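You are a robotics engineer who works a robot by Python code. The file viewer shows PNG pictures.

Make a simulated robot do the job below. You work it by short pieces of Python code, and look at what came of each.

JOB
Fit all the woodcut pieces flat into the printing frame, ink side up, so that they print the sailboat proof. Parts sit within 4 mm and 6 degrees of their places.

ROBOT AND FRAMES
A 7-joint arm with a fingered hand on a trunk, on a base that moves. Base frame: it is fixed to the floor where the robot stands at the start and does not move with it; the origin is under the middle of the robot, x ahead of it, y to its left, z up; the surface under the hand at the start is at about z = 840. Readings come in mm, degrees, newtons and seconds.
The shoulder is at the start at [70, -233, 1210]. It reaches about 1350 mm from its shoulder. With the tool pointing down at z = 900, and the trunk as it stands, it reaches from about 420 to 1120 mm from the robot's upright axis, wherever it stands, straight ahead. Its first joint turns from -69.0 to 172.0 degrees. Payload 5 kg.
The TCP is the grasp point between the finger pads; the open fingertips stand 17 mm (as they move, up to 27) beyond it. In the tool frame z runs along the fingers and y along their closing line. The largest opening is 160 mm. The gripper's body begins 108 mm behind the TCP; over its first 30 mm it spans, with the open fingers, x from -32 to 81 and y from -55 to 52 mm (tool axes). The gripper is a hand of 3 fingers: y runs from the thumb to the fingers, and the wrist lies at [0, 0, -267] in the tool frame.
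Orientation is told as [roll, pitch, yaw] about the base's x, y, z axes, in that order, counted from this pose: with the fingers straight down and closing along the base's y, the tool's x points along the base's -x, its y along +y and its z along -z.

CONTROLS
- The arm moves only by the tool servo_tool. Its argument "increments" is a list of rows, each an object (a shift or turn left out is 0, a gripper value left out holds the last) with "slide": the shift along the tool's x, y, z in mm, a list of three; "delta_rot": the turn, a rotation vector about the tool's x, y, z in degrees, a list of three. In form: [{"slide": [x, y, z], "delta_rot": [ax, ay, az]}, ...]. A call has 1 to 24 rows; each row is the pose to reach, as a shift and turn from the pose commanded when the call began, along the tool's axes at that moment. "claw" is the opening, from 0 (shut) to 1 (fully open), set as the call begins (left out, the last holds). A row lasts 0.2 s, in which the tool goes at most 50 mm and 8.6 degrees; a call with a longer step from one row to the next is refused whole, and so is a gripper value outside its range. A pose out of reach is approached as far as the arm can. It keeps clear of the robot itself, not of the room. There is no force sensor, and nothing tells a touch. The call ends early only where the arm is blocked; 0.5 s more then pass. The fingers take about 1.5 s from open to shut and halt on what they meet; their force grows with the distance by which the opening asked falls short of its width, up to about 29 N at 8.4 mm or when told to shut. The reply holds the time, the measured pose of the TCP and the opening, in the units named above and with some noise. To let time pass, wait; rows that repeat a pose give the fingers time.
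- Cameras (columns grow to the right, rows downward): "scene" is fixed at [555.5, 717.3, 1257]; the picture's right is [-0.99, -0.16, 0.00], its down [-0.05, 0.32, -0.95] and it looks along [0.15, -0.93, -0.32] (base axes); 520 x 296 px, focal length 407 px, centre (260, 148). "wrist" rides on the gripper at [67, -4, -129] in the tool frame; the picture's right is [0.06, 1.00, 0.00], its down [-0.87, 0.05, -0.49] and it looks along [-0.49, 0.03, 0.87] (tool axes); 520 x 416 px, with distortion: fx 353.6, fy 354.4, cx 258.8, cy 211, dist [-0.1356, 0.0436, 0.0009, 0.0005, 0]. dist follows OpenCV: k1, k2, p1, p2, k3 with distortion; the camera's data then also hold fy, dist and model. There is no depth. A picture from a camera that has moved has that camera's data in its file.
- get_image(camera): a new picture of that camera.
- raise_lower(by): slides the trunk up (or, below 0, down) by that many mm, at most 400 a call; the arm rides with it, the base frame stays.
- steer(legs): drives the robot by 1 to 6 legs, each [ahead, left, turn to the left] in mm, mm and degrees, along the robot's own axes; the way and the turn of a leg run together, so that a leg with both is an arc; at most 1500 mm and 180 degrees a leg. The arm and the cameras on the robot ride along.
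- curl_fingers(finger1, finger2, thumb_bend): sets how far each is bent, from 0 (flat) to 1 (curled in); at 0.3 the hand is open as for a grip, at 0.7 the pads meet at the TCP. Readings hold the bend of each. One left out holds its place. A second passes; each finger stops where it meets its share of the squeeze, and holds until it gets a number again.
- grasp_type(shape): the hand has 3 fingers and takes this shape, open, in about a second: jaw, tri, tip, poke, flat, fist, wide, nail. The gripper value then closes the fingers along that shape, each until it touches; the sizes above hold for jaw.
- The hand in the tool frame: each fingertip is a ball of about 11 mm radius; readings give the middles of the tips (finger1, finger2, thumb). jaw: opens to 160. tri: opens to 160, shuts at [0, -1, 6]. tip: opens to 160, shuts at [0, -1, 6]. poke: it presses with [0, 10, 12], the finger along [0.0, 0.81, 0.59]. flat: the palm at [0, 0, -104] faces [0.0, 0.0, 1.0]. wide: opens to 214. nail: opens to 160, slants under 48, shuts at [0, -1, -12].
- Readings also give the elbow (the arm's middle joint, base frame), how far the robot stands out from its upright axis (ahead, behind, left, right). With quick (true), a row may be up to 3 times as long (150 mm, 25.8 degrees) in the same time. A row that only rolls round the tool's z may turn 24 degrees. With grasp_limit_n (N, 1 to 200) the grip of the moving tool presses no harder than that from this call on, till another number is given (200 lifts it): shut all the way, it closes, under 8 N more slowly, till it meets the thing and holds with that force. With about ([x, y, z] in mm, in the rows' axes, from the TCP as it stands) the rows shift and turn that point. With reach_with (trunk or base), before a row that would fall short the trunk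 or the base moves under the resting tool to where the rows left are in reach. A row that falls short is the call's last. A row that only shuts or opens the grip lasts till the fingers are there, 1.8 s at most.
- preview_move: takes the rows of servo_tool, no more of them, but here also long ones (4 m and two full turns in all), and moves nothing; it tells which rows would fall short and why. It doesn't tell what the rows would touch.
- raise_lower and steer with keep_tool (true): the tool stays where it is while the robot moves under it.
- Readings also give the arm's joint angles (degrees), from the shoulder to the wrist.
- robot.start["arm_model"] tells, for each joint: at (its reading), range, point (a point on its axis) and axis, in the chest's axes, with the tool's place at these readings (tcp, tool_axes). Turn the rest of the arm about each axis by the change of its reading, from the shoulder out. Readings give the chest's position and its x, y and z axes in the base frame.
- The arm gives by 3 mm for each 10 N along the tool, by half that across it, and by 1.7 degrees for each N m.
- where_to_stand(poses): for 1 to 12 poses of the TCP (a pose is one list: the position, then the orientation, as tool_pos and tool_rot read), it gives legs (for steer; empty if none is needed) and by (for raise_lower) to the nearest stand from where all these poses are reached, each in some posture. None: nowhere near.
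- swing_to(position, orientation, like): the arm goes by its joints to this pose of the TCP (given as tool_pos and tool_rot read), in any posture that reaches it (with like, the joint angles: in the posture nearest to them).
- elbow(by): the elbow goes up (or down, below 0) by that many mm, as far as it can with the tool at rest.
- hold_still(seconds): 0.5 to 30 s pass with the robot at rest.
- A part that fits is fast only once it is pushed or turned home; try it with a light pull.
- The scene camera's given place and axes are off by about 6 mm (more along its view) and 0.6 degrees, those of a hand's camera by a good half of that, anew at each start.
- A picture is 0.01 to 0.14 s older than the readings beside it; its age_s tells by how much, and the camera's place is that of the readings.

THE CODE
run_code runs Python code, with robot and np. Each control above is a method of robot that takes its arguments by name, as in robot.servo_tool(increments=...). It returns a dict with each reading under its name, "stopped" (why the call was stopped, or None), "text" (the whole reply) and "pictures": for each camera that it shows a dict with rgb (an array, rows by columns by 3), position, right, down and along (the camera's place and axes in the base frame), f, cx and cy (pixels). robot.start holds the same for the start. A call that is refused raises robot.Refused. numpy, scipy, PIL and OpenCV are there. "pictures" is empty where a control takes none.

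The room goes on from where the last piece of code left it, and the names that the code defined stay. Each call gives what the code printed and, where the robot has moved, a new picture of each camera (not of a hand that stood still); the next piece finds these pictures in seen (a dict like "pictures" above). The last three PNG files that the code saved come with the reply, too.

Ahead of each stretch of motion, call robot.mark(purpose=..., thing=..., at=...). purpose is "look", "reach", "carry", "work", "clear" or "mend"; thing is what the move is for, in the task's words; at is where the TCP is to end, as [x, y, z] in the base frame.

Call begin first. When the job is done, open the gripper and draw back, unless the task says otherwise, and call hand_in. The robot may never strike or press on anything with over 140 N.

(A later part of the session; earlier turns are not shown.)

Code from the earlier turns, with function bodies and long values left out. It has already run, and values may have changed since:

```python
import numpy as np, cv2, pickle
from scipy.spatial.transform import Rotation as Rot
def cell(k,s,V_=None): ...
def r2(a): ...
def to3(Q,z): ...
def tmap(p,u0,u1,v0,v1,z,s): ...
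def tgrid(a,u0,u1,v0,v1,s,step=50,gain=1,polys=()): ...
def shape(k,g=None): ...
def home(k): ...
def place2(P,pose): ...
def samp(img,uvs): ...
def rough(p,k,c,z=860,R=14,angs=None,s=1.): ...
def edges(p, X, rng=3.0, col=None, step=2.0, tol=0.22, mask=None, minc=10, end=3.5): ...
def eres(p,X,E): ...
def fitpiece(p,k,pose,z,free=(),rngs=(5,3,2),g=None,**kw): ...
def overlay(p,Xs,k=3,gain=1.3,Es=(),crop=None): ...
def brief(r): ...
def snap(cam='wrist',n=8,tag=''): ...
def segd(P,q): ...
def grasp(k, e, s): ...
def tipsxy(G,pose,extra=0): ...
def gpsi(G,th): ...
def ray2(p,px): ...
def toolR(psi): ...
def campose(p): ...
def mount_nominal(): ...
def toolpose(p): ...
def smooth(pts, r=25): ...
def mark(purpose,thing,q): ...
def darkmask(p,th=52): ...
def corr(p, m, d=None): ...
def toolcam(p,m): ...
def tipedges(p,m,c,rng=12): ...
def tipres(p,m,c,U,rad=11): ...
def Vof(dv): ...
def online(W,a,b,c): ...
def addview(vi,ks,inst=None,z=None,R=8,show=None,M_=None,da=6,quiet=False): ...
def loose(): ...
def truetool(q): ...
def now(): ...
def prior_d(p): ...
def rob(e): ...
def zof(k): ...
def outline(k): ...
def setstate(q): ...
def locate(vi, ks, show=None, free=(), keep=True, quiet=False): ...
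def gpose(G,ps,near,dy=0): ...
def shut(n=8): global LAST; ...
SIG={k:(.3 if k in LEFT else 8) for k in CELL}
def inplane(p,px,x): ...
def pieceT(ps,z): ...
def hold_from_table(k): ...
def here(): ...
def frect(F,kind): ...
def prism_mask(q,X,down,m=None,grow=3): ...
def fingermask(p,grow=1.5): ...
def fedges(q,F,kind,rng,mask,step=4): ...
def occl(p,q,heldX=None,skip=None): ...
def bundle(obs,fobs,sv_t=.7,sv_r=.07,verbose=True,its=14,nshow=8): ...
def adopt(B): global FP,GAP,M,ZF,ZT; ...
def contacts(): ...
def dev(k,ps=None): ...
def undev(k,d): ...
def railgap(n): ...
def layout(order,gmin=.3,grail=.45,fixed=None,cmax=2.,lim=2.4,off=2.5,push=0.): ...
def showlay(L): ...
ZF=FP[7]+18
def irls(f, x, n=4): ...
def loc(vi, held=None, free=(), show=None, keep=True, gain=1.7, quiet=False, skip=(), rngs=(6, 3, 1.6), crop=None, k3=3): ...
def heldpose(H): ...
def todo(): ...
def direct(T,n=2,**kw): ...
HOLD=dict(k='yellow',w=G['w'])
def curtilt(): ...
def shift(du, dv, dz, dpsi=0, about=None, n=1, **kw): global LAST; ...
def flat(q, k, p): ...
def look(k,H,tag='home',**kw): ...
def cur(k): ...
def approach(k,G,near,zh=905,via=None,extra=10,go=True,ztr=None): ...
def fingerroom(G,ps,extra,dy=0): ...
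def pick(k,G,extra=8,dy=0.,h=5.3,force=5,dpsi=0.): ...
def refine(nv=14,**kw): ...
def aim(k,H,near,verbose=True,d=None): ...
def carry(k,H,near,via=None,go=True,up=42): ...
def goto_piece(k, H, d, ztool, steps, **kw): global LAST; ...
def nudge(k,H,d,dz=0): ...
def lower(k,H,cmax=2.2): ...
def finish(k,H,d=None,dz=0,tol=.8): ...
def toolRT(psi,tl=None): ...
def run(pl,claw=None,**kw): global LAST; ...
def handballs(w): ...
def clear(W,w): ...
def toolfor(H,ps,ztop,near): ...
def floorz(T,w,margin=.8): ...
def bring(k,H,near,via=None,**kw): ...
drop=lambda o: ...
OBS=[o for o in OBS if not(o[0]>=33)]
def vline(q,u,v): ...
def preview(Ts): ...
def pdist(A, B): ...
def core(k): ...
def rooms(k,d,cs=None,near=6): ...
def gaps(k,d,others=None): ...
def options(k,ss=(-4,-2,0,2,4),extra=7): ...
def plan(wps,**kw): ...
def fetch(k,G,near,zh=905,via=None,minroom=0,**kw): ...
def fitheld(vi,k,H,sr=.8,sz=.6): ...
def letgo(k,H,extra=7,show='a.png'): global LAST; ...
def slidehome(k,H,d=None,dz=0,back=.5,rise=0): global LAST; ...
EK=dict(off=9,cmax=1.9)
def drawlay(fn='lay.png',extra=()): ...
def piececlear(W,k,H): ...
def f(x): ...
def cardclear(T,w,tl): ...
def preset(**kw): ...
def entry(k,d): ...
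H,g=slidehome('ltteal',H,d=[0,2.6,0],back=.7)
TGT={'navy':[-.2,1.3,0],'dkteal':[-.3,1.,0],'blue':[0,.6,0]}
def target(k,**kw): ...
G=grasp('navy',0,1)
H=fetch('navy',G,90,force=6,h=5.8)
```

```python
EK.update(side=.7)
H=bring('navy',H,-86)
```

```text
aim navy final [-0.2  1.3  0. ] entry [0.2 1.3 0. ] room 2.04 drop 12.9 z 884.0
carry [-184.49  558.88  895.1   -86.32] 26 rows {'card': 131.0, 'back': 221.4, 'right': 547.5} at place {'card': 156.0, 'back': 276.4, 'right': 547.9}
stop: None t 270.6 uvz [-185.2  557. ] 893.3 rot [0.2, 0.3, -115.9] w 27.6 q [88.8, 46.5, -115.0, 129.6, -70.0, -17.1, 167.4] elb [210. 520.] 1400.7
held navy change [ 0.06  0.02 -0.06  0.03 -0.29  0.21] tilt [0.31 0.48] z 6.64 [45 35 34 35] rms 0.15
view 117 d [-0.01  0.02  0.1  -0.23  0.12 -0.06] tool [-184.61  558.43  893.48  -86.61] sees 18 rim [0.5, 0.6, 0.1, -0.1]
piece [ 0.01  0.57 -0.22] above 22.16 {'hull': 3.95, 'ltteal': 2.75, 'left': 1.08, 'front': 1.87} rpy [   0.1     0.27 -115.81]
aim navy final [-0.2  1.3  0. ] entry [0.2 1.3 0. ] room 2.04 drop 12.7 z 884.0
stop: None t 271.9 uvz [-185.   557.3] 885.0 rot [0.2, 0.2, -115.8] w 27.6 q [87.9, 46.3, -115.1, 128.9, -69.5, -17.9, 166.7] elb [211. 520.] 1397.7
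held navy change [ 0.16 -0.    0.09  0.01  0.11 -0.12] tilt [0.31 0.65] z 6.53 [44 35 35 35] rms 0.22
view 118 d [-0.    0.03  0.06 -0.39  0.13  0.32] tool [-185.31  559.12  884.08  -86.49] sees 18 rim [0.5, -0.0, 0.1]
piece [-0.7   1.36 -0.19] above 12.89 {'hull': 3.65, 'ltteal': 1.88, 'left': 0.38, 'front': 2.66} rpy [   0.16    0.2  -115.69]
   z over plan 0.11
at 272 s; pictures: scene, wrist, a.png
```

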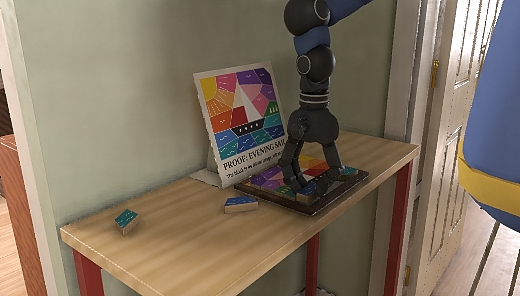

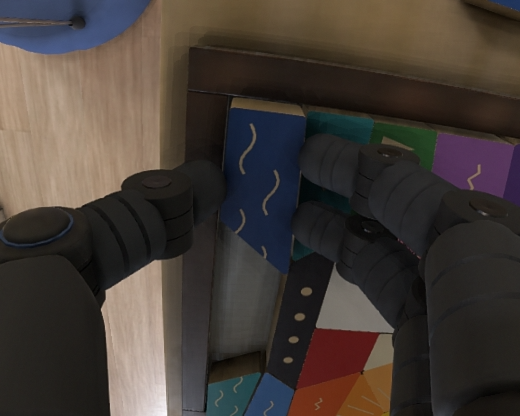

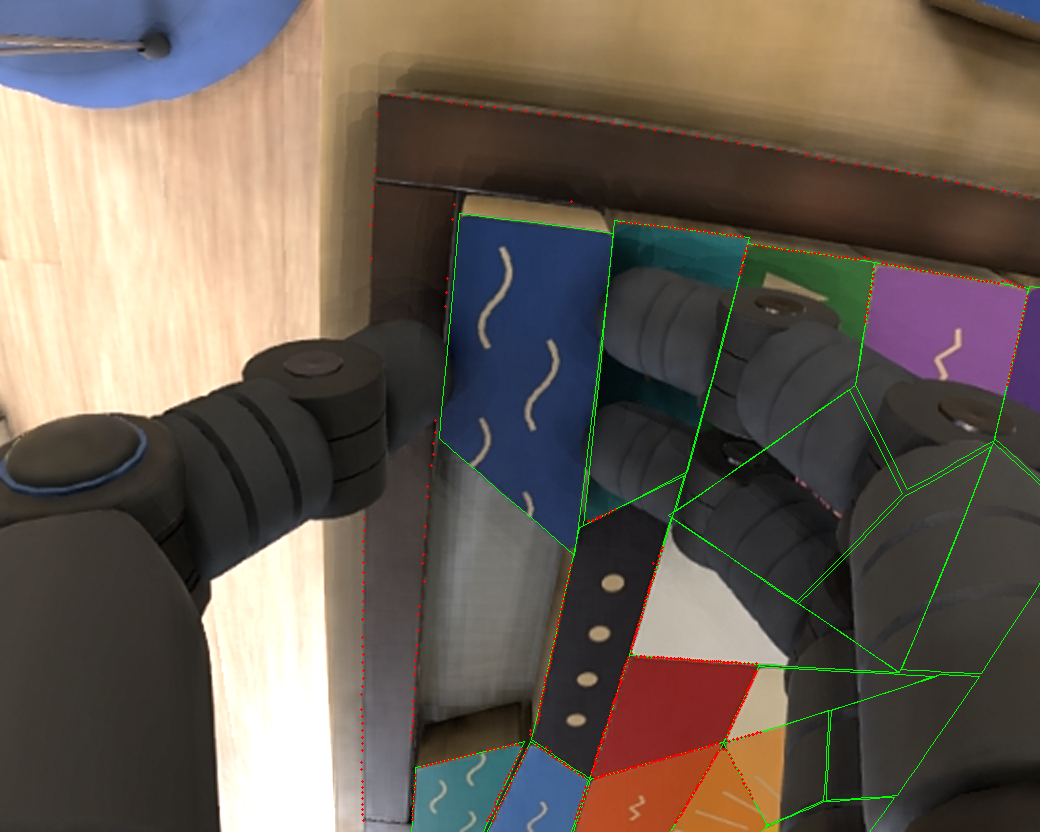

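```python
r=nudge('navy',H,[.1,1.4,-.1]);print(type(r))
H=HOLD['H'];ps,_=heldpose(H);g=rooms('navy',dev('navy',ps));print(g)
if min(g.values())>.65: letgo('navy',H)
```

```text
stop: None t 272.7 uvz [-184.1  557.1] 885.2 rot [0.0, 0.3, -115.3] w 27.5 q [87.9, 46.5, -115.1, 128.9, -69.5, -17.8, 166.0] elb [210. 518.] 1397.6
held navy change [-1.76 -0.24 -0.09 -0.1  -1.    0.31] tilt [ 0.55 -1.12] z 6.83 [42 35 32 35] rms 0.2
view 119 d [-0.02 -0.04  0.06  0.18  0.03 -0.34] tool [-184.07  559.14  884.4   -86.01] sees 18 rim [0.6, 0.3, -0.0, -0.0]
piece [0.69 0.7  0.37] above 12.89 {'hull': 3.37, 'ltteal': 3.02, 'left': 1.76, 'front': 1.85} rpy [   0.03    0.31 -115.21]
<class 'tuple'>
{'hull': 3.37, 'ltteal': 3.02, 'left': 1.76, 'front': 1.85}
view 120 d [ 0.04 -0.02  0.04  0.27 -0.04 -0.02] tool [-184.14  559.14  884.72  -85.97] sees 19 rim [0.6, 0.0, 0.0]
   ltteal [-183.66  591.36    0.25] moved [-0.02 -0.04 -0.43] [ 8 30 46  9] 0.19 
   navy [-183.85  564.13    0.1 ] moved [-1.05  3.34 -0.11] [46 32 49 35] 0.28 
SET navy dev [-0.36  4.04  0.27] let go at [0.69 0.7  0.37] kick in tool axes [0.81 3.41] centre in tool [-1.37  1.34  6.83] level {'tilt': [0.2, -0.7], 'dz': -1.2, 'sd': [1.0, 0.4, 0.3], 'rms': 0.11} {'hull': 1.64, 'ltteal': -0.24, 'left': 0.72, 'front': 5.25}
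{'yellow': [0.9, 0.9, 0.1], 'pinkray': [0.6, 1.2, 0.2], 'dkpurple': [-0.4, 0.7, -0.0], 'purple': [-0.1, 0.9, 0.2], 'ltorange': [0.5, 1.2, 0.0], 'dkorange': [-0.3, 1.4, -0.0], 'cream': [1.3, 1.3, -0.1], 'ltpink': [1.4, 1.6, 0.1], 'white': [1.0, 2.2, -0.0], 'ltpurple': [0.2, 1.6, -0.0], 'pink': [1.0, 1.0, 0.4], 'redorange': [-0.9, 2.2, 0.2], 'red': [0.2, 2.0, -0.2], 'green': [0.4, 2.5, 0.6], 'ltblue': [-0.2, 2.1, -0.6], 'hull': [-0.3, 2.8, -0.2], 'ltteal': [-0.6, 3.2, 0.4], 'teal': [0.1, 1.1, 0.1], 'navy': [-0.4, 4.0, 0.3]}
at 274 s; pictures: scene, wrist, a.png
```

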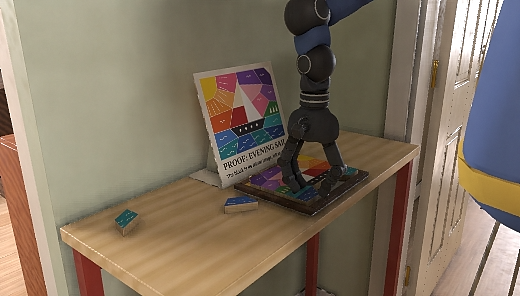

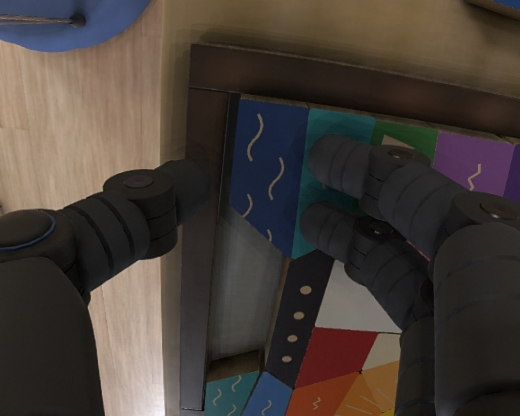

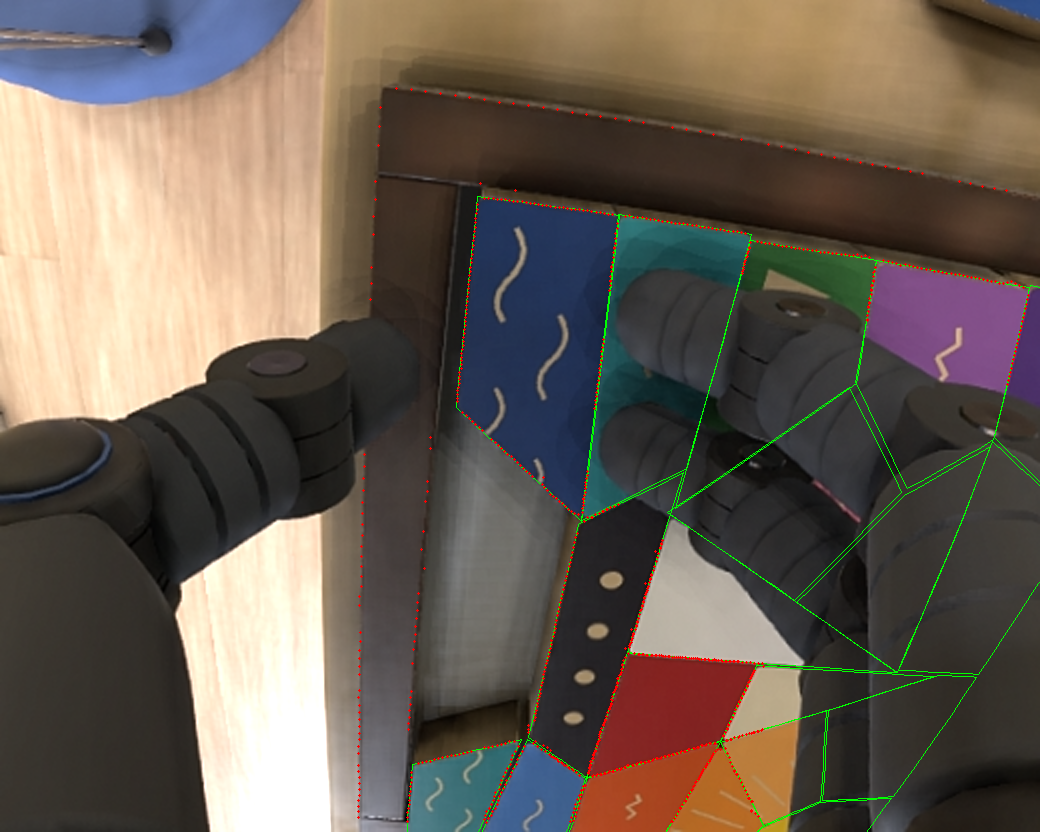

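```python
TGT['dkteal']=[-1.3,.7,0]
G=grasp('dkteal',0,-7.5)
H=fetch('dkteal',G,-64,force=6,h=5.3)
```

```text
to dkteal [-485.16  802.6   905.    -63.87] 12 rows {'card': 88.6, 'back': 33.7, 'right': 547.1}
stop: None t 276.8 uvz [-483.6  802.7] 904.4 rot [-0.2, -0.2, -93.1] w 46.3 q [88.4, 10.3, -109.1, 85.8, -70.9, -0.4, 140.0] elb [-108.  663.] 1410.2
view 121 d [-0.01  0.01  0.    0.    0.    0.38] tool [-484.91  803.83  904.36  -63.83] sees 2 rim []
   dkteal [-491.32  798.6    26.3 ] moved [ 0.24 -0.01  0.17] [38 38 56 29] 0.12 
room [(219.4, 'blue'), (208.6, 'blue'), (152.9, 'blue')] [-491.32  798.6    26.3 ]
down [-485.11  802.97  864.    -63.7 ] {'card': 196.4, 'back': 33.1, 'right': 844.6}
stop: None t 278.1 uvz [-483.9  801.5] 862.6 rot [0.0, 0.0, -93.0] w 43.9 q [85.5, 10.0, -109.9, 84.0, -68.9, -2.6, 138.7] elb [-111.  665.] 1381.2
stop: None t 279.2 uvz [-483.8  801.5] 862.7 rot [0.0, -0.1, -93.0] w 31.9 q [85.6, 10.1, -109.9, 84.0, -68.9, -2.6, 138.7] elb [-111.  665.] 1381.2
[[15.7, 26.8, 5.8], [-15.6, 26.0, 5.7], [-0.1, -28.7, 5.0]]
view 122 d [-0.01  0.01  0.    0.01 -0.01  1.03] tool [-484.96  802.55  863.39  -63.85] sees 1 rim []
   dkteal [-491.56  798.09   25.9 ] moved [-0.24 -0.51 -0.41] [12 46 47 31] 0.17 
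held dkteal change [-0.61 -0.06 -0.04  0.   -0.02  0.08] tilt [ 0.02 -0.54] z 4.76 [21 48 50 30] rms 0.16
at 279 s; pictures: scene, wrist, a.png, b.png
```

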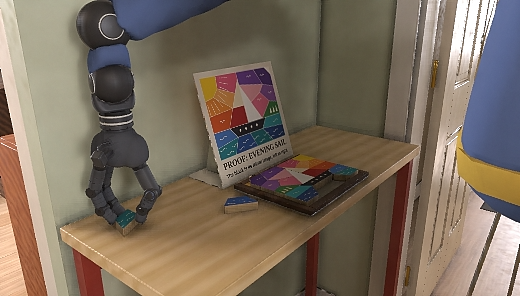

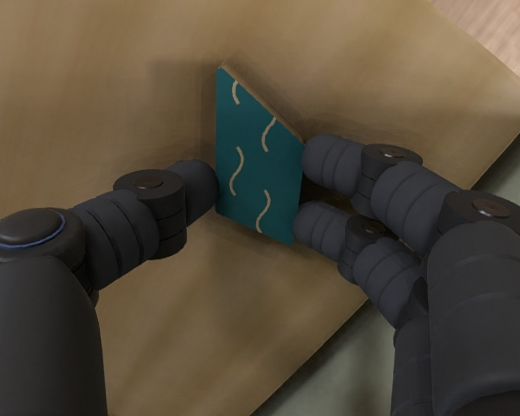

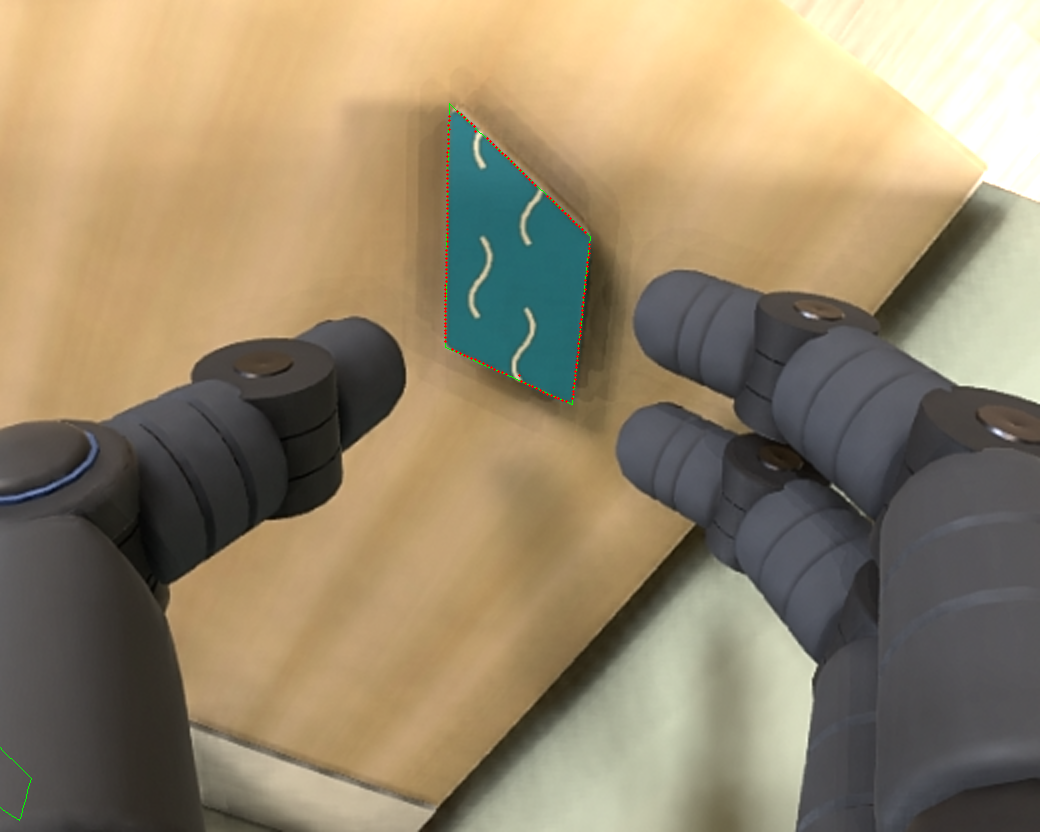

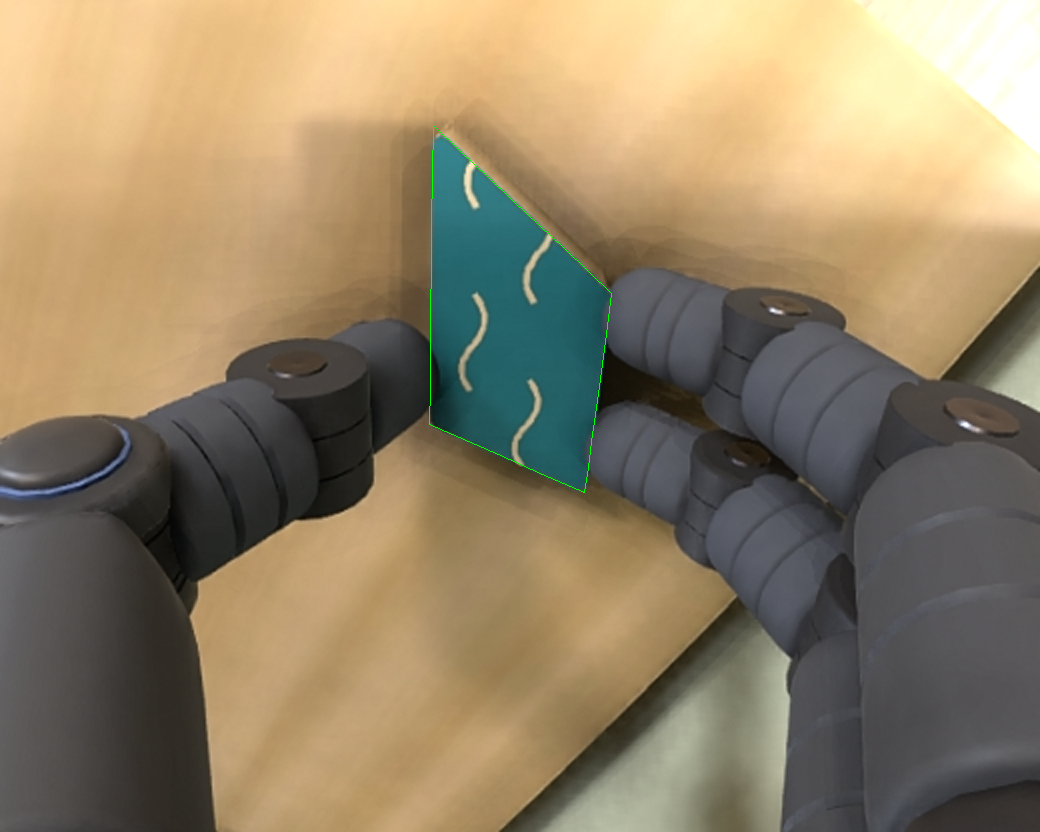

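```python
pl=carry('dkteal',H,-90,go=False);pc=piececlear(pl[3],'dkteal',H);print(pc)
assert pc[0]>10
H=bring('dkteal',H,-90)
```

```text
aim dkteal final [-1.3  0.7  0. ] entry [-1.3  0.7  0. ] room 2.06 drop 14.5 z 884.0
carry [-118.68  561.13  893.43  -89.95] 14 rows {'card': 65.5, 'back': 35.5, 'right': 481.7} at place {'card': 154.1, 'back': 274.0, 'right': 481.7}
(np.float64(78.2), np.float64(78.8))
aim dkteal final [-1.3  0.7  0. ] entry [-1.3  0.7  0. ] room 2.06 drop 14.5 z 884.0
carry [-118.68  561.13  893.43  -89.95] 14 rows {'card': 65.5, 'back': 35.5, 'right': 481.7} at place {'card': 154.1, 'back': 274.0, 'right': 481.7}
stop: None t 282.5 uvz [-117.2  559.9] 893.6 rot [0.2, -0.2, -119.2] w 31.7 q [86.0, 54.4, -113.9, 127.8, -69.7, -18.6, 161.2] elb [263. 465.] 1408.9
held dkteal change [ 0.28  0.12  0.07 -0.09  0.27  0.12] tilt [-0.1  -0.26] z 4.88 [20 50 50 36] rms 0.15
view 123 d [ 0.08 -0.01 -0.01 -0.4   0.19 -0.94] tool [-117.55  560.87  893.22  -90.02] sees 17 rim [0.6, -0.1, -0.0]
   navy [-186.86  563.83    0.06] moved [-3.02 -0.3  -0.05] [61  0 21 36] 0.3 
piece [-0.08  0.7  -0.14] above 23.65 {'hull': 2.77, 'ltteal': 4.14, 'navy': 5.04, 'front': 2.02} rpy [   0.15   -0.08 -119.22]
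aim dkteal final [-1.3  0.7  0. ] entry [-1.3  0.7  0. ] room 2.69 drop 14.4 z 884.0
stop: None t 283.7 uvz [-120.2  560.1] 882.8 rot [0.1, 0.0, -119.4] w 31.7 q [85.2, 54.0, -114.0, 127.1, -69.0, -19.1, 160.8] elb [263. 468.] 1401.8
held dkteal change [-0.36  0.66 -0.1   0.13  0.11 -0.65] tilt [-0.76 -0.62] z 4.24 [17 49 50 34] rms 0.16
view 124 d [ 0.02 -0.04  0.1  -0.72 -0.1   0.55] tool [-119.51  561.12  883.04  -90.05] sees 17 rim [-0.0, 0.0, 0.0]
   navy [-189.33  563.63    0.08] moved [-2.47 -0.21  0.02] [60  0 22 38] 0.27 
piece [-2.32  1.1  -0.06] above 14.13 {'hull': 2.38, 'ltteal': 2.95, 'navy': 4.89, 'front': 2.44} rpy [   0.05   -0.01 -119.25]
   z over plan -0.93
at 284 s; pictures: scene, wrist, a.png
```

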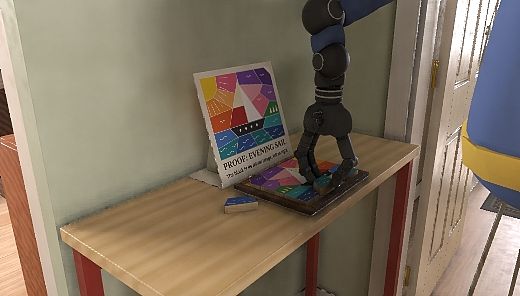

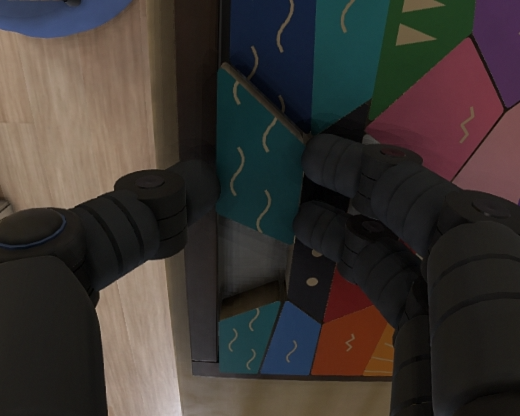

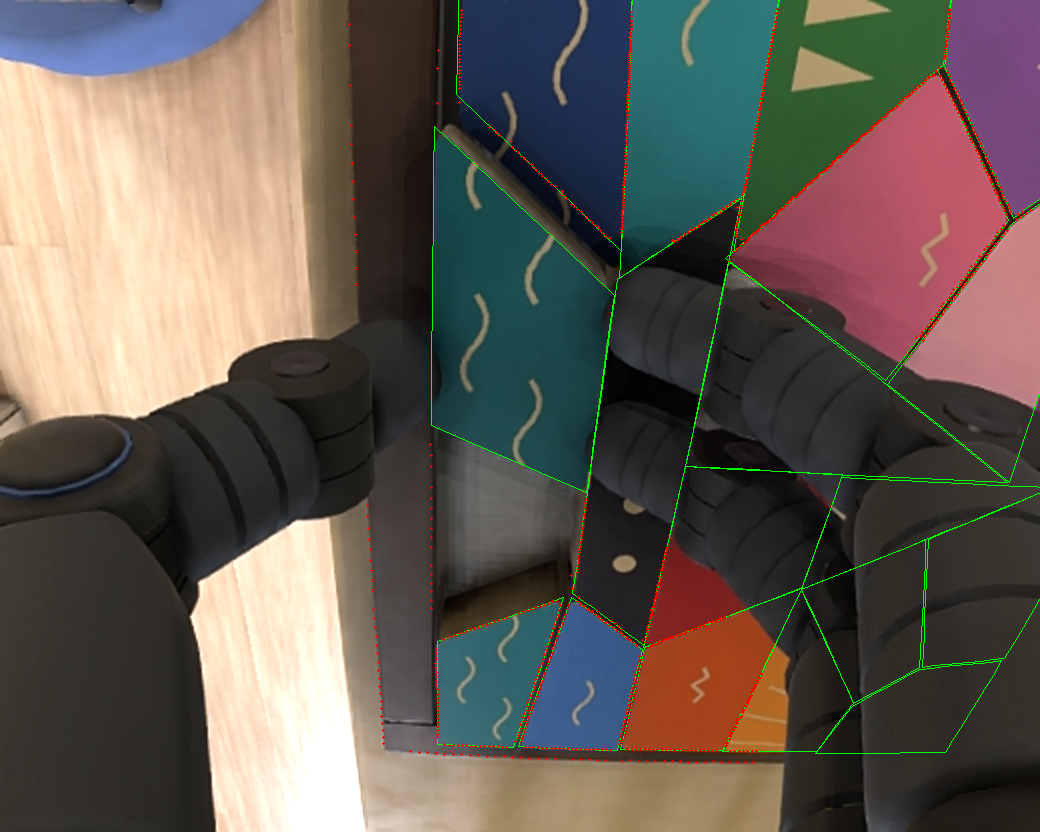

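```python
OBS[:]=[o for o in OBS if not(o[0] in(123,124) and o[1]=='navy')]
preset(navy=[-.36,4.0,.27]);SIG['navy']=.2
ps,_=heldpose(H);print(rooms('dkteal',dev('dkteal',ps)))
letgo('dkteal',H)
```

```text
{'hull': 2.38, 'ltteal': 2.95, 'navy': 0.95, 'front': 2.44}
view 125 d [ 0.06 -0.01  0.11 -0.61 -0.15  0.73] tool [-119.67  561.22  883.32  -90.03] sees 18 rim [0.1, 0.1, 0.1]
   dkteal [-122.65  561.44   -3.83] moved [ 4.93  0.93 -3.61] [42 46 63 33] 0.21 
SET dkteal dev [ 2.61  2.04 -3.66] let go at [-2.32  1.1  -0.06] kick in tool axes [-4.93  0.93] centre in tool [ 7.93 -0.74  4.24] level {'tilt': [1.0, 0.1], 'dz': -0.2, 'sd': [0.8, 0.7, 0.4], 'rms': 0.15} {'hull': 0.73, 'ltteal': 5.29, 'navy': 1.96, 'front': 2.19}
{'yellow': [0.9, 0.9, 0.1], 'pinkray': [0.6, 1.2, 0.2], 'dkpurple': [-0.4, 0.7, -0.0], 'purple': [-0.1, 0.9, 0.2], 'ltorange': [0.5, 1.2, 0.0], 'dkorange': [-0.4, 1.5, -0.0], 'cream': [1.3, 1.3, -0.1], 'ltpink': [1.2, 1.7, 0.2], 'white': [1.0, 2.2, -0.0], 'ltpurple': [0.6, 1.9, -0.1], 'pink': [0.7, 1.4, 0.5], 'redorange': [-0.7, 2.2, 0.1], 'red': [0.2, 1.9, -0.1], 'green': [0.2, 2.6, 0.4], 'ltblue': [-0.0, 2.1, -0.4], 'hull': [-0.6, 2.7, -0.2], 'ltteal': [-0.3, 3.3, 0.3], 'teal': [0.4, 1.1, 0.2], 'navy': [-0.5, 3.9, 0.2], 'dkteal': [2.6, 2.0, -3.7]}
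at 285 s; pictures: scene, wrist, a.png
```

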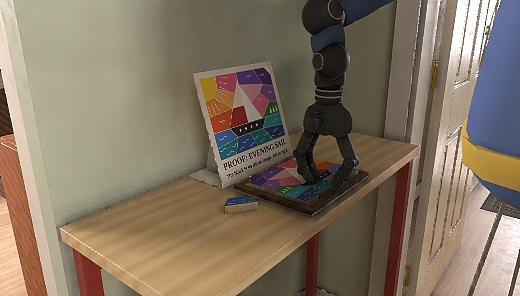

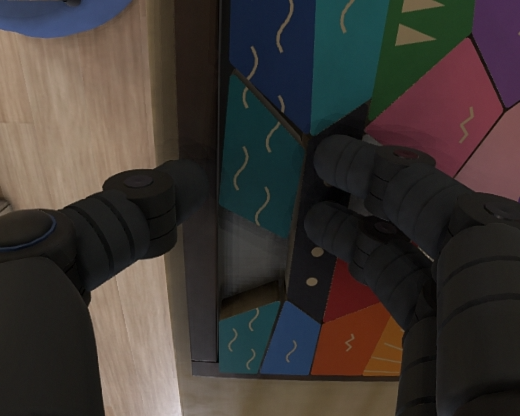

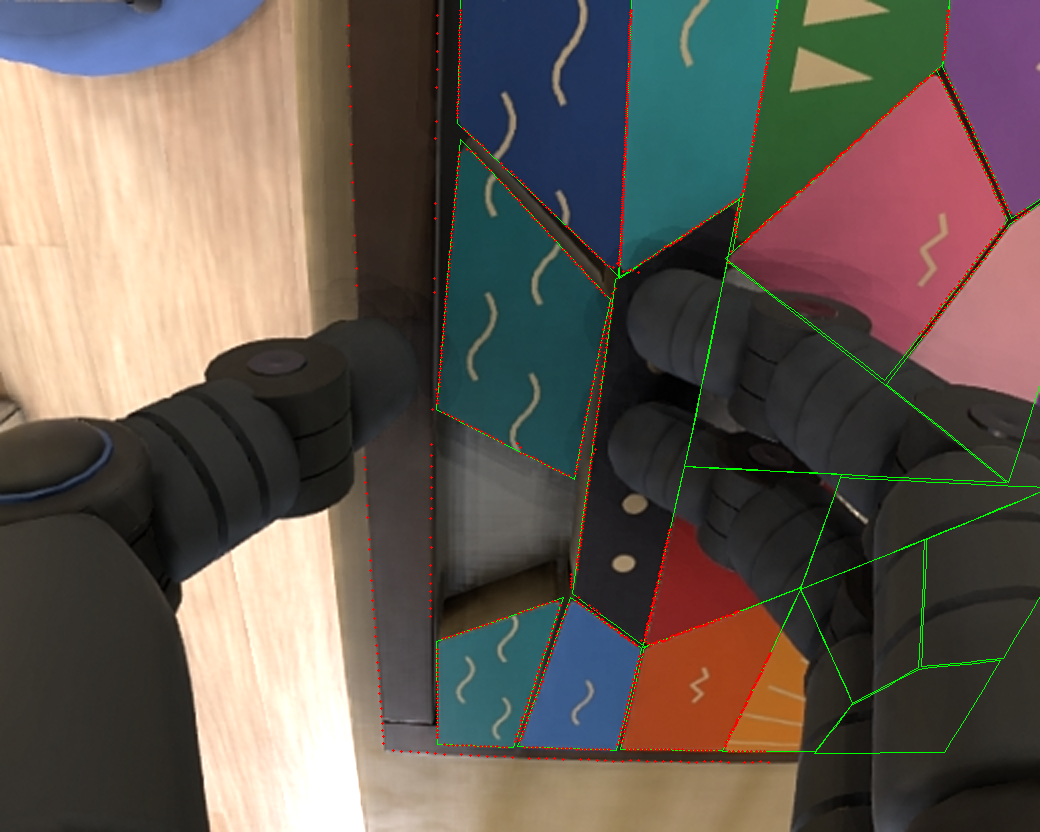

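```python
TGT['blue']=[-.3,1.2,0]
EK.update(off=10.5,cmax=1.8,rail=12)
print(entry('blue',np.array(TGT['blue'])))
G=grasp('blue',2,0)
fingerroom_old=fingerroom
def fingerroom(G,ps,extra,dy=0): return [(99,'none')]*3
H=fetch('blue',G,55,force=6,h=5.2)
```

```text
(array([ 2.5 , -5.25,  0.  ]), 1.82)
to blue [-292.68  672.32  905.     55.26] 21 rows {'card': 62.5, 'back': 171.0, 'right': 482.7}
stop: None t 289.6 uvz [-292.   669.7] 905.5 rot [0.1, 0.1, 26.1] w 44.2 q [90.4, 30.8, -116.3, 112.9, -65.8, -9.9, 25.3] elb [ 83. 611.] 1445.6
view 126 d [ 0.01 -0.   -0.    0.34  0.81  0.47] tool [-293.69  671.26  905.74   55.27] sees 2 rim [0.2, -0.0]
   blue [-294.26  670.41  325.08] moved [-0.56 -0.44 -0.18] [34 30 66 36] 0.14 
room [(99, 'none'), (99, 'none'), (99, 'none')] [-294.26  670.41  325.08]
down [-293.47  671.55  863.9    55.08] {'card': 51.2, 'back': 172.2, 'right': 616.8}
stop: None t 291.1 uvz [-294.   670.5] 864.4 rot [-0.1, 0.1, 26.0] w 42.5 q [87.1, 30.2, -117.1, 110.3, -63.9, -12.3, 23.2] elb [ 80. 609.] 1418.8
stop: None t 292.3 uvz [-293.4  670.3] 864.0 rot [-0.1, 0.0, 26.0] w 30.1 q [87.1, 30.3, -117.2, 110.3, -63.9, -12.3, 23.1] elb [ 81. 610.] 1419.7
[[15.0, 25.6, 6.1], [-15.0, 26.2, 7.7], [0.0, -28.0, 4.9]]
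view 127 d [-0.01 -0.02  0.01 -0.12 -0.17  0.88] tool [-292.73  671.35  864.18   55.23] sees 2 rim [-0.4, 0.1]
   blue [-294.17  670.86  324.74] moved [ 0.09  0.45 -0.34] [22 36 34 46] 0.17 
held blue change [-0.96  0.01 -0.07 -0.06 -0.03  0.07] tilt [ 0.05 -1.05] z 5.56 [28 37 43 46] rms 0.14
at 292 s; pictures: scene, wrist, a.png, b.png
```

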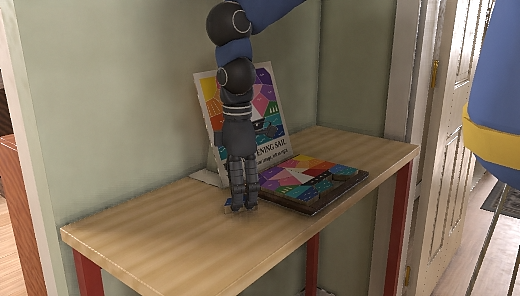

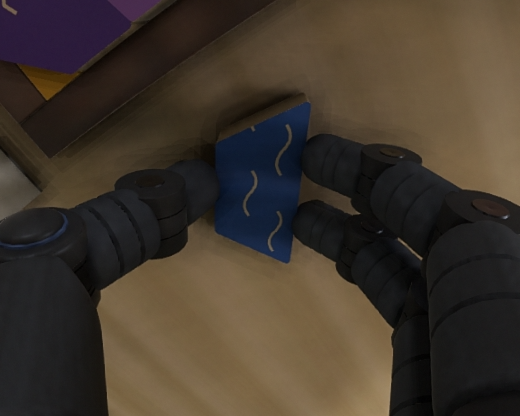

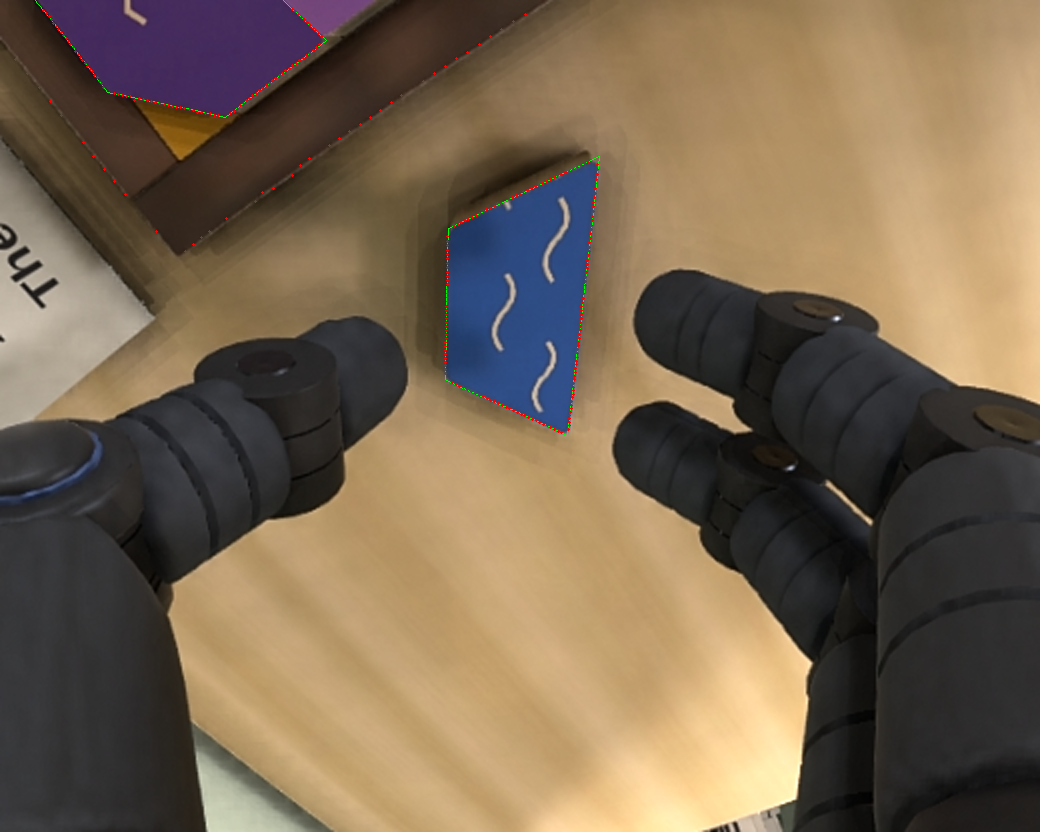

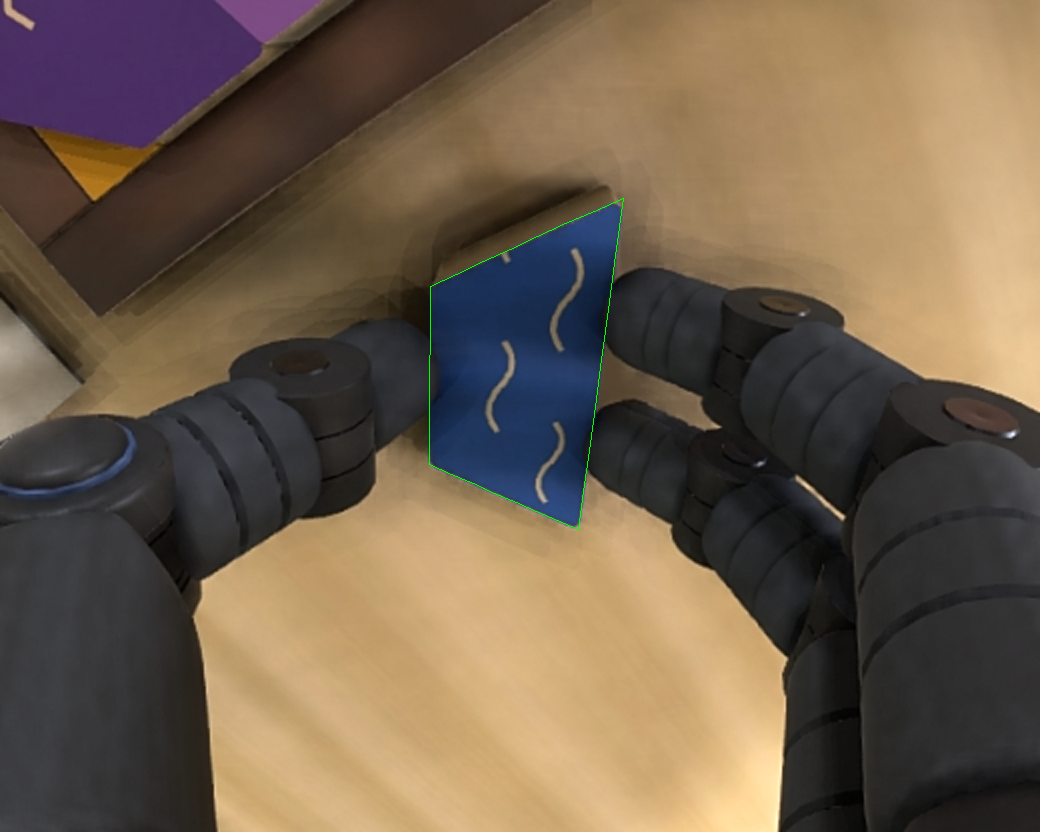

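```python
EK.update(cmax=2.0)
H=bring('blue',H,90)
```

```text
aim blue final [-0.3  1.2  0. ] entry [ 2.5  -5.65  0.  ] room 2.02 drop 12.7 z 883.0
carry [-63.69 553.98 894.23  90.26] 10 rows {'card': 54.5, 'back': 173.5, 'right': 376.7} at place {'card': 150.7, 'back': 270.6, 'right': 379.5}
stop: None t 294.8 uvz [-63.3 553. ] 893.0 rot [-0.1, 0.1, 61.0] w 30.0 q [88.4, 59.1, -121.0, 125.6, -63.4, -19.2, -27.5] elb [292. 426.] 1441.8
held blue change [-0.43 -0.49 -0.01  0.05 -0.12 -0.1 ] tilt [ 0.54 -1.48] z 5.46 [29 37 46 46] rms 0.12
view 128 d [-0.05  0.09 -0.    0.2   0.93  0.17] tool [-63.66 554.48 892.95  90.25] sees 17 rim [-0.5, -0.1, 0.0]
   hull [-91.26 593.41  -0.35] moved [ 1.59 -0.09 -0.02] [62 18 41 31] 0.32 
piece [ 2.55 -5.1  -0.  ] above 22.82 {'teal': 1.9, 'dkteal': 1.91, 'front': -3.75} rpy [-0.    0.22 61.05]
aim blue final [-0.3  1.2  0. ] entry [ 2.5  -5.45  0.  ] room 2.02 drop 12.8 z 883.0
stop: None t 295.9 uvz [-64.9 553.9] 882.8 rot [-0.3, -0.3, 61.1] w 30.0 q [87.3, 59.1, -121.1, 125.1, -62.2, -20.1, -28.2] elb [292. 425.] 1439.9
held blue change [-0.13 -0.06  0.   -0.03  0.01  0.05] tilt [ 0.6  -1.61] z 5.51 [29 37 46 46] rms 0.12
view 129 d [-0.14  0.11 -0.01 -0.07  0.47  0.82] tool [-63.9  553.94 882.92  90.22] sees 16 rim [-0.3, -0.1, 0.1]
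piece [ 2.18 -5.59 -0.03] above 12.74 {'teal': 2.41, 'dkteal': 1.79, 'front': -4.26} rpy [-0.29 -0.1  61.02]
   z over plan -0.05
at 296 s; pictures: scene, wrist, a.png
```

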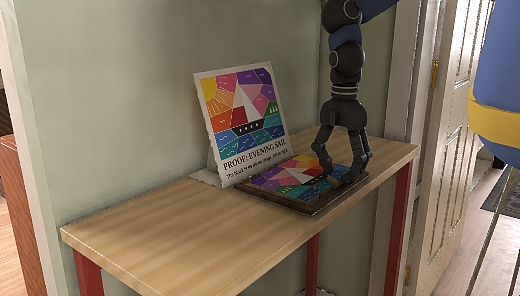

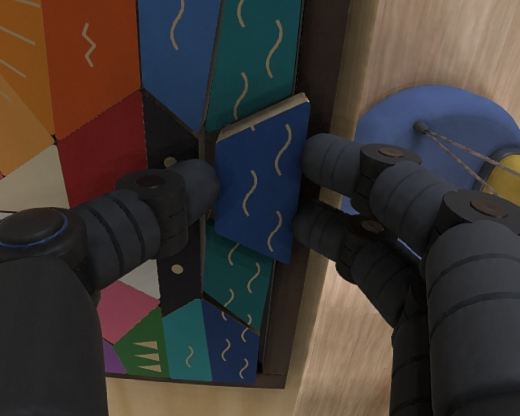

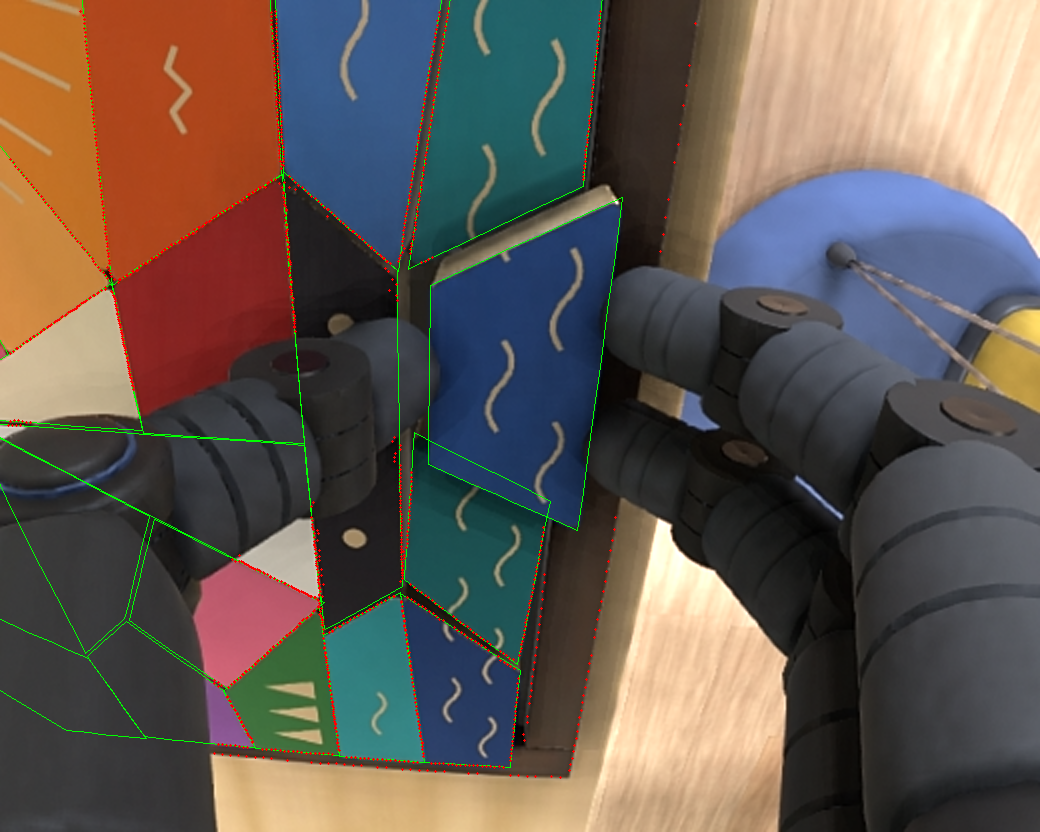

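```python
preset(dkteal=[.2,2.6,-1],hull=[-.5,2.7,-.2])
H,g=slidehome('blue',H,d=[-.5,2.1,0],back=.7)
```

```text
stop: None t 297.6 uvz [-65.1 560.6] 882.6 rot [-0.3, -0.3, 61.1] w 29.9 q [87.3, 58.6, -120.8, 124.4, -62.3, -19.7, -28.3] elb [291. 430.] 1437.7
held blue change [-0.4   2.23 -0.35  0.64 -0.16 -2.09] tilt [-1.64 -2.  ] z 3.42 [19 37 47 46] rms 0.17
view 130 d [-0.11  0.02 -0.04 -0.32  0.97  0.24] tool [-65.6  560.69 882.89  90.25] sees 17 rim [-0.5, -0.0, 0.1]
   hull [-91.04 593.49  -0.35] moved [ 1.7  -0.02  0.01] [65 18 31 34] 0.38 
   teal [ -6.56 558.9   -0.02] moved [ 1.65 -0.27 -0.11] [58  0 42  0] 0.16 WEAK
   dkteal [-124.22  562.89    0.07] moved [0.85 0.89 1.24] [27 28 32  0] 0.32 
piece [1.51 1.24 0.33] above 14.79 {'hull': 1.86, 'ltblue': 1.74, 'teal': 0.92, 'dkteal': 2.06, 'front': 2.39} rpy [-0.34 -0.14 61.05]
{'yellow': [0.9, 0.9, 0.1], 'pinkray': [0.6, 1.2, 0.2], 'dkpurple': [-0.4, 0.7, 0.2], 'purple': [-0.1, 0.9, 0.2], 'ltorange': [0.5, 1.1, 0.3], 'dkorange': [-0.3, 1.5, 0.2], 'cream': [1.2, 1.3, -0.1], 'ltpink': [1.2, 1.7, 0.2], 'white': [0.8, 2.0, -0.0], 'ltpurple': [0.6, 1.6, -0.0], 'pink': [0.8, 0.9, 0.5], 'redorange': [-0.5, 2.1, 0.2], 'red': [0.3, 1.9, 0.1], 'green': [0.1, 2.3, 0.3], 'ltblue': [0.2, 2.1, -0.4], 'hull': [1.2, 2.7, -0.2], 'ltteal': [-0.5, 3.1, 0.4], 'teal': [2.3, 0.7, 0.1], 'navy': [-0.6, 3.8, 0.2], 'dkteal': [1.0, 3.5, 0.2]}
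at 298 s; pictures: scene, wrist, a.png
```

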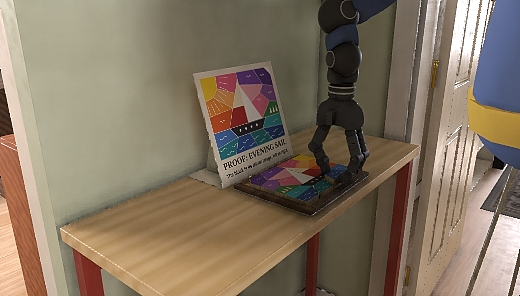

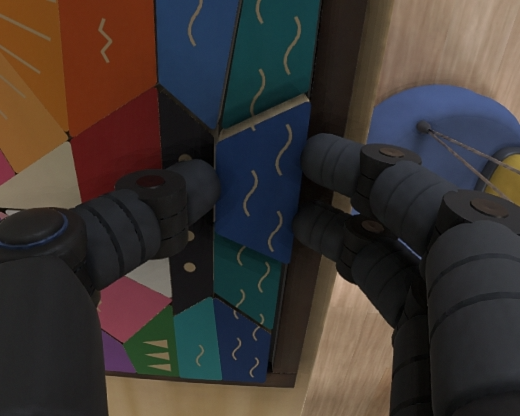

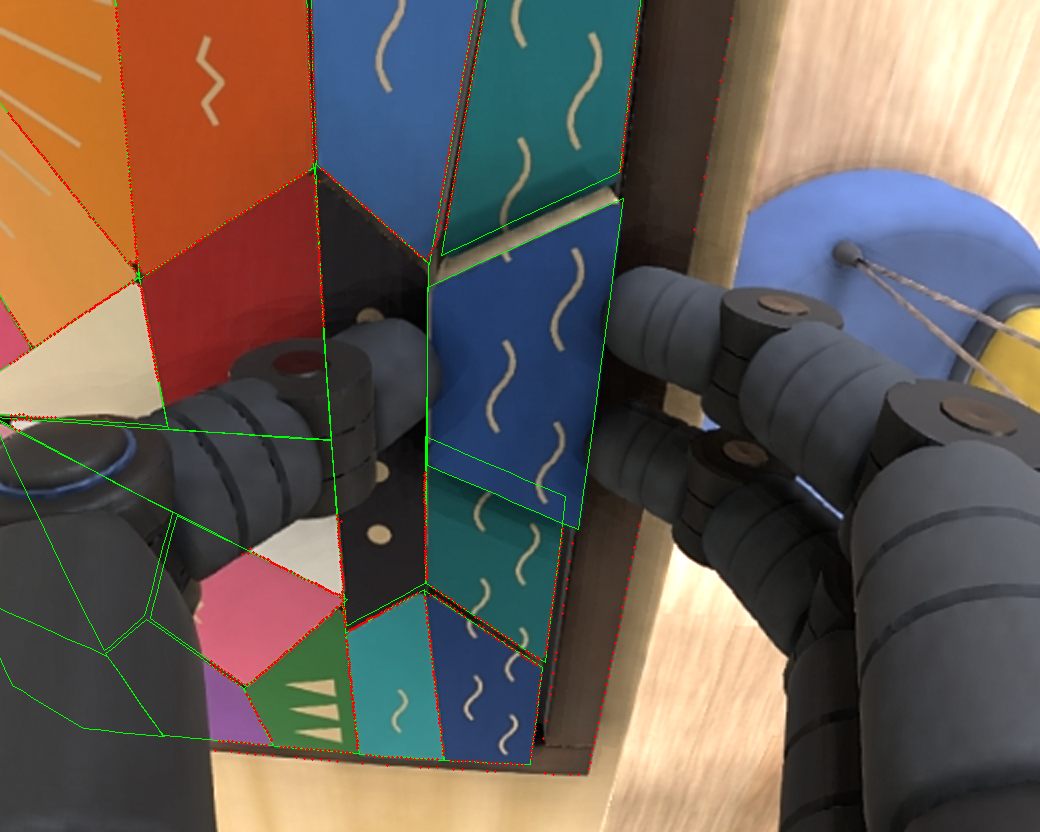

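```python
OBS[:]=[o for o in OBS if not(o[0] in(128,129,130) and o[1] in('teal','hull'))]
preset(teal=[.4,1.1,.2],hull=[-.5,2.7,-.2])
Hb=(Rot.from_rotvec([.4,-2.23,.35],degrees=True).as_matrix()@H[0],H[1]-np.array([.64,-.16,-2.09]))
ps,z=heldpose(Hb);g=rooms('blue',dev('blue',ps));print(dev('blue',ps),z-ZF,g)
if min(g.values())>.2: H=Hb;letgo('blue',H)
```

```text
[ 0.44  1.16 -0.01] 12.701997096362447 {'hull': 2.06, 'ltblue': 2.43, 'teal': 0.49, 'dkteal': 1.01, 'front': 2.51}
view 131 d [-0.11 -0.01 -0.02  0.08  0.39 -0.18] tool [-66.11 560.4  882.33  90.27] sees 18 rim [-0.5, -0.0, 0.1]
   hull [-90.93 593.47  -0.22] moved [ 1.81 -0.03  0.15] [66 18 74 34] 0.23 
   blue [-67.07 557.91  -0.19] moved [-0.37 -1.47 -0.02] [38 34 74 42] 0.16 
SET blue dev [ 0.07 -0.31 -0.03] let go at [ 0.44  1.16 -0.01] kick in tool axes [-0.38  1.47] centre in tool [-0.95  1.1   5.51] level {'tilt': [-0.5, -0.1], 'dz': 0.0, 'sd': [0.8, 0.4, 0.3], 'rms': 0.17} {'hull': 3.62, 'ltblue': 3.83, 'teal': 1.66, 'dkteal': 1.39, 'front': 1.03}
{'yellow': [0.9, 0.9, 0.1], 'pinkray': [0.6, 1.2, 0.2], 'dkpurple': [-0.4, 0.7, 0.2], 'purple': [-0.1, 0.9, 0.2], 'ltorange': [0.5, 1.1, 0.3], 'dkorange': [-0.3, 1.4, 0.2], 'cream': [1.2, 1.3, -0.1], 'ltpink': [1.2, 1.7, 0.2], 'white': [0.9, 2.0, 0.0], 'ltpurple': [0.5, 1.4, 0.1], 'pink': [0.8, 0.8, 0.5], 'redorange': [-0.5, 2.1, 0.2], 'red': [0.3, 1.9, 0.2], 'green': [0.1, 2.3, 0.3], 'ltblue': [0.2, 2.1, -0.4], 'hull': [1.3, 2.7, -0.1], 'ltteal': [-0.4, 3.1, 0.4], 'teal': [0.6, 0.9, 0.0], 'navy': [-0.5, 3.7, 0.2], 'dkteal': [0.9, 3.5, 0.1], 'blue': [0.1, -0.3, -0.0]}
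at 299 s; pictures: scene, wrist, a.png
```

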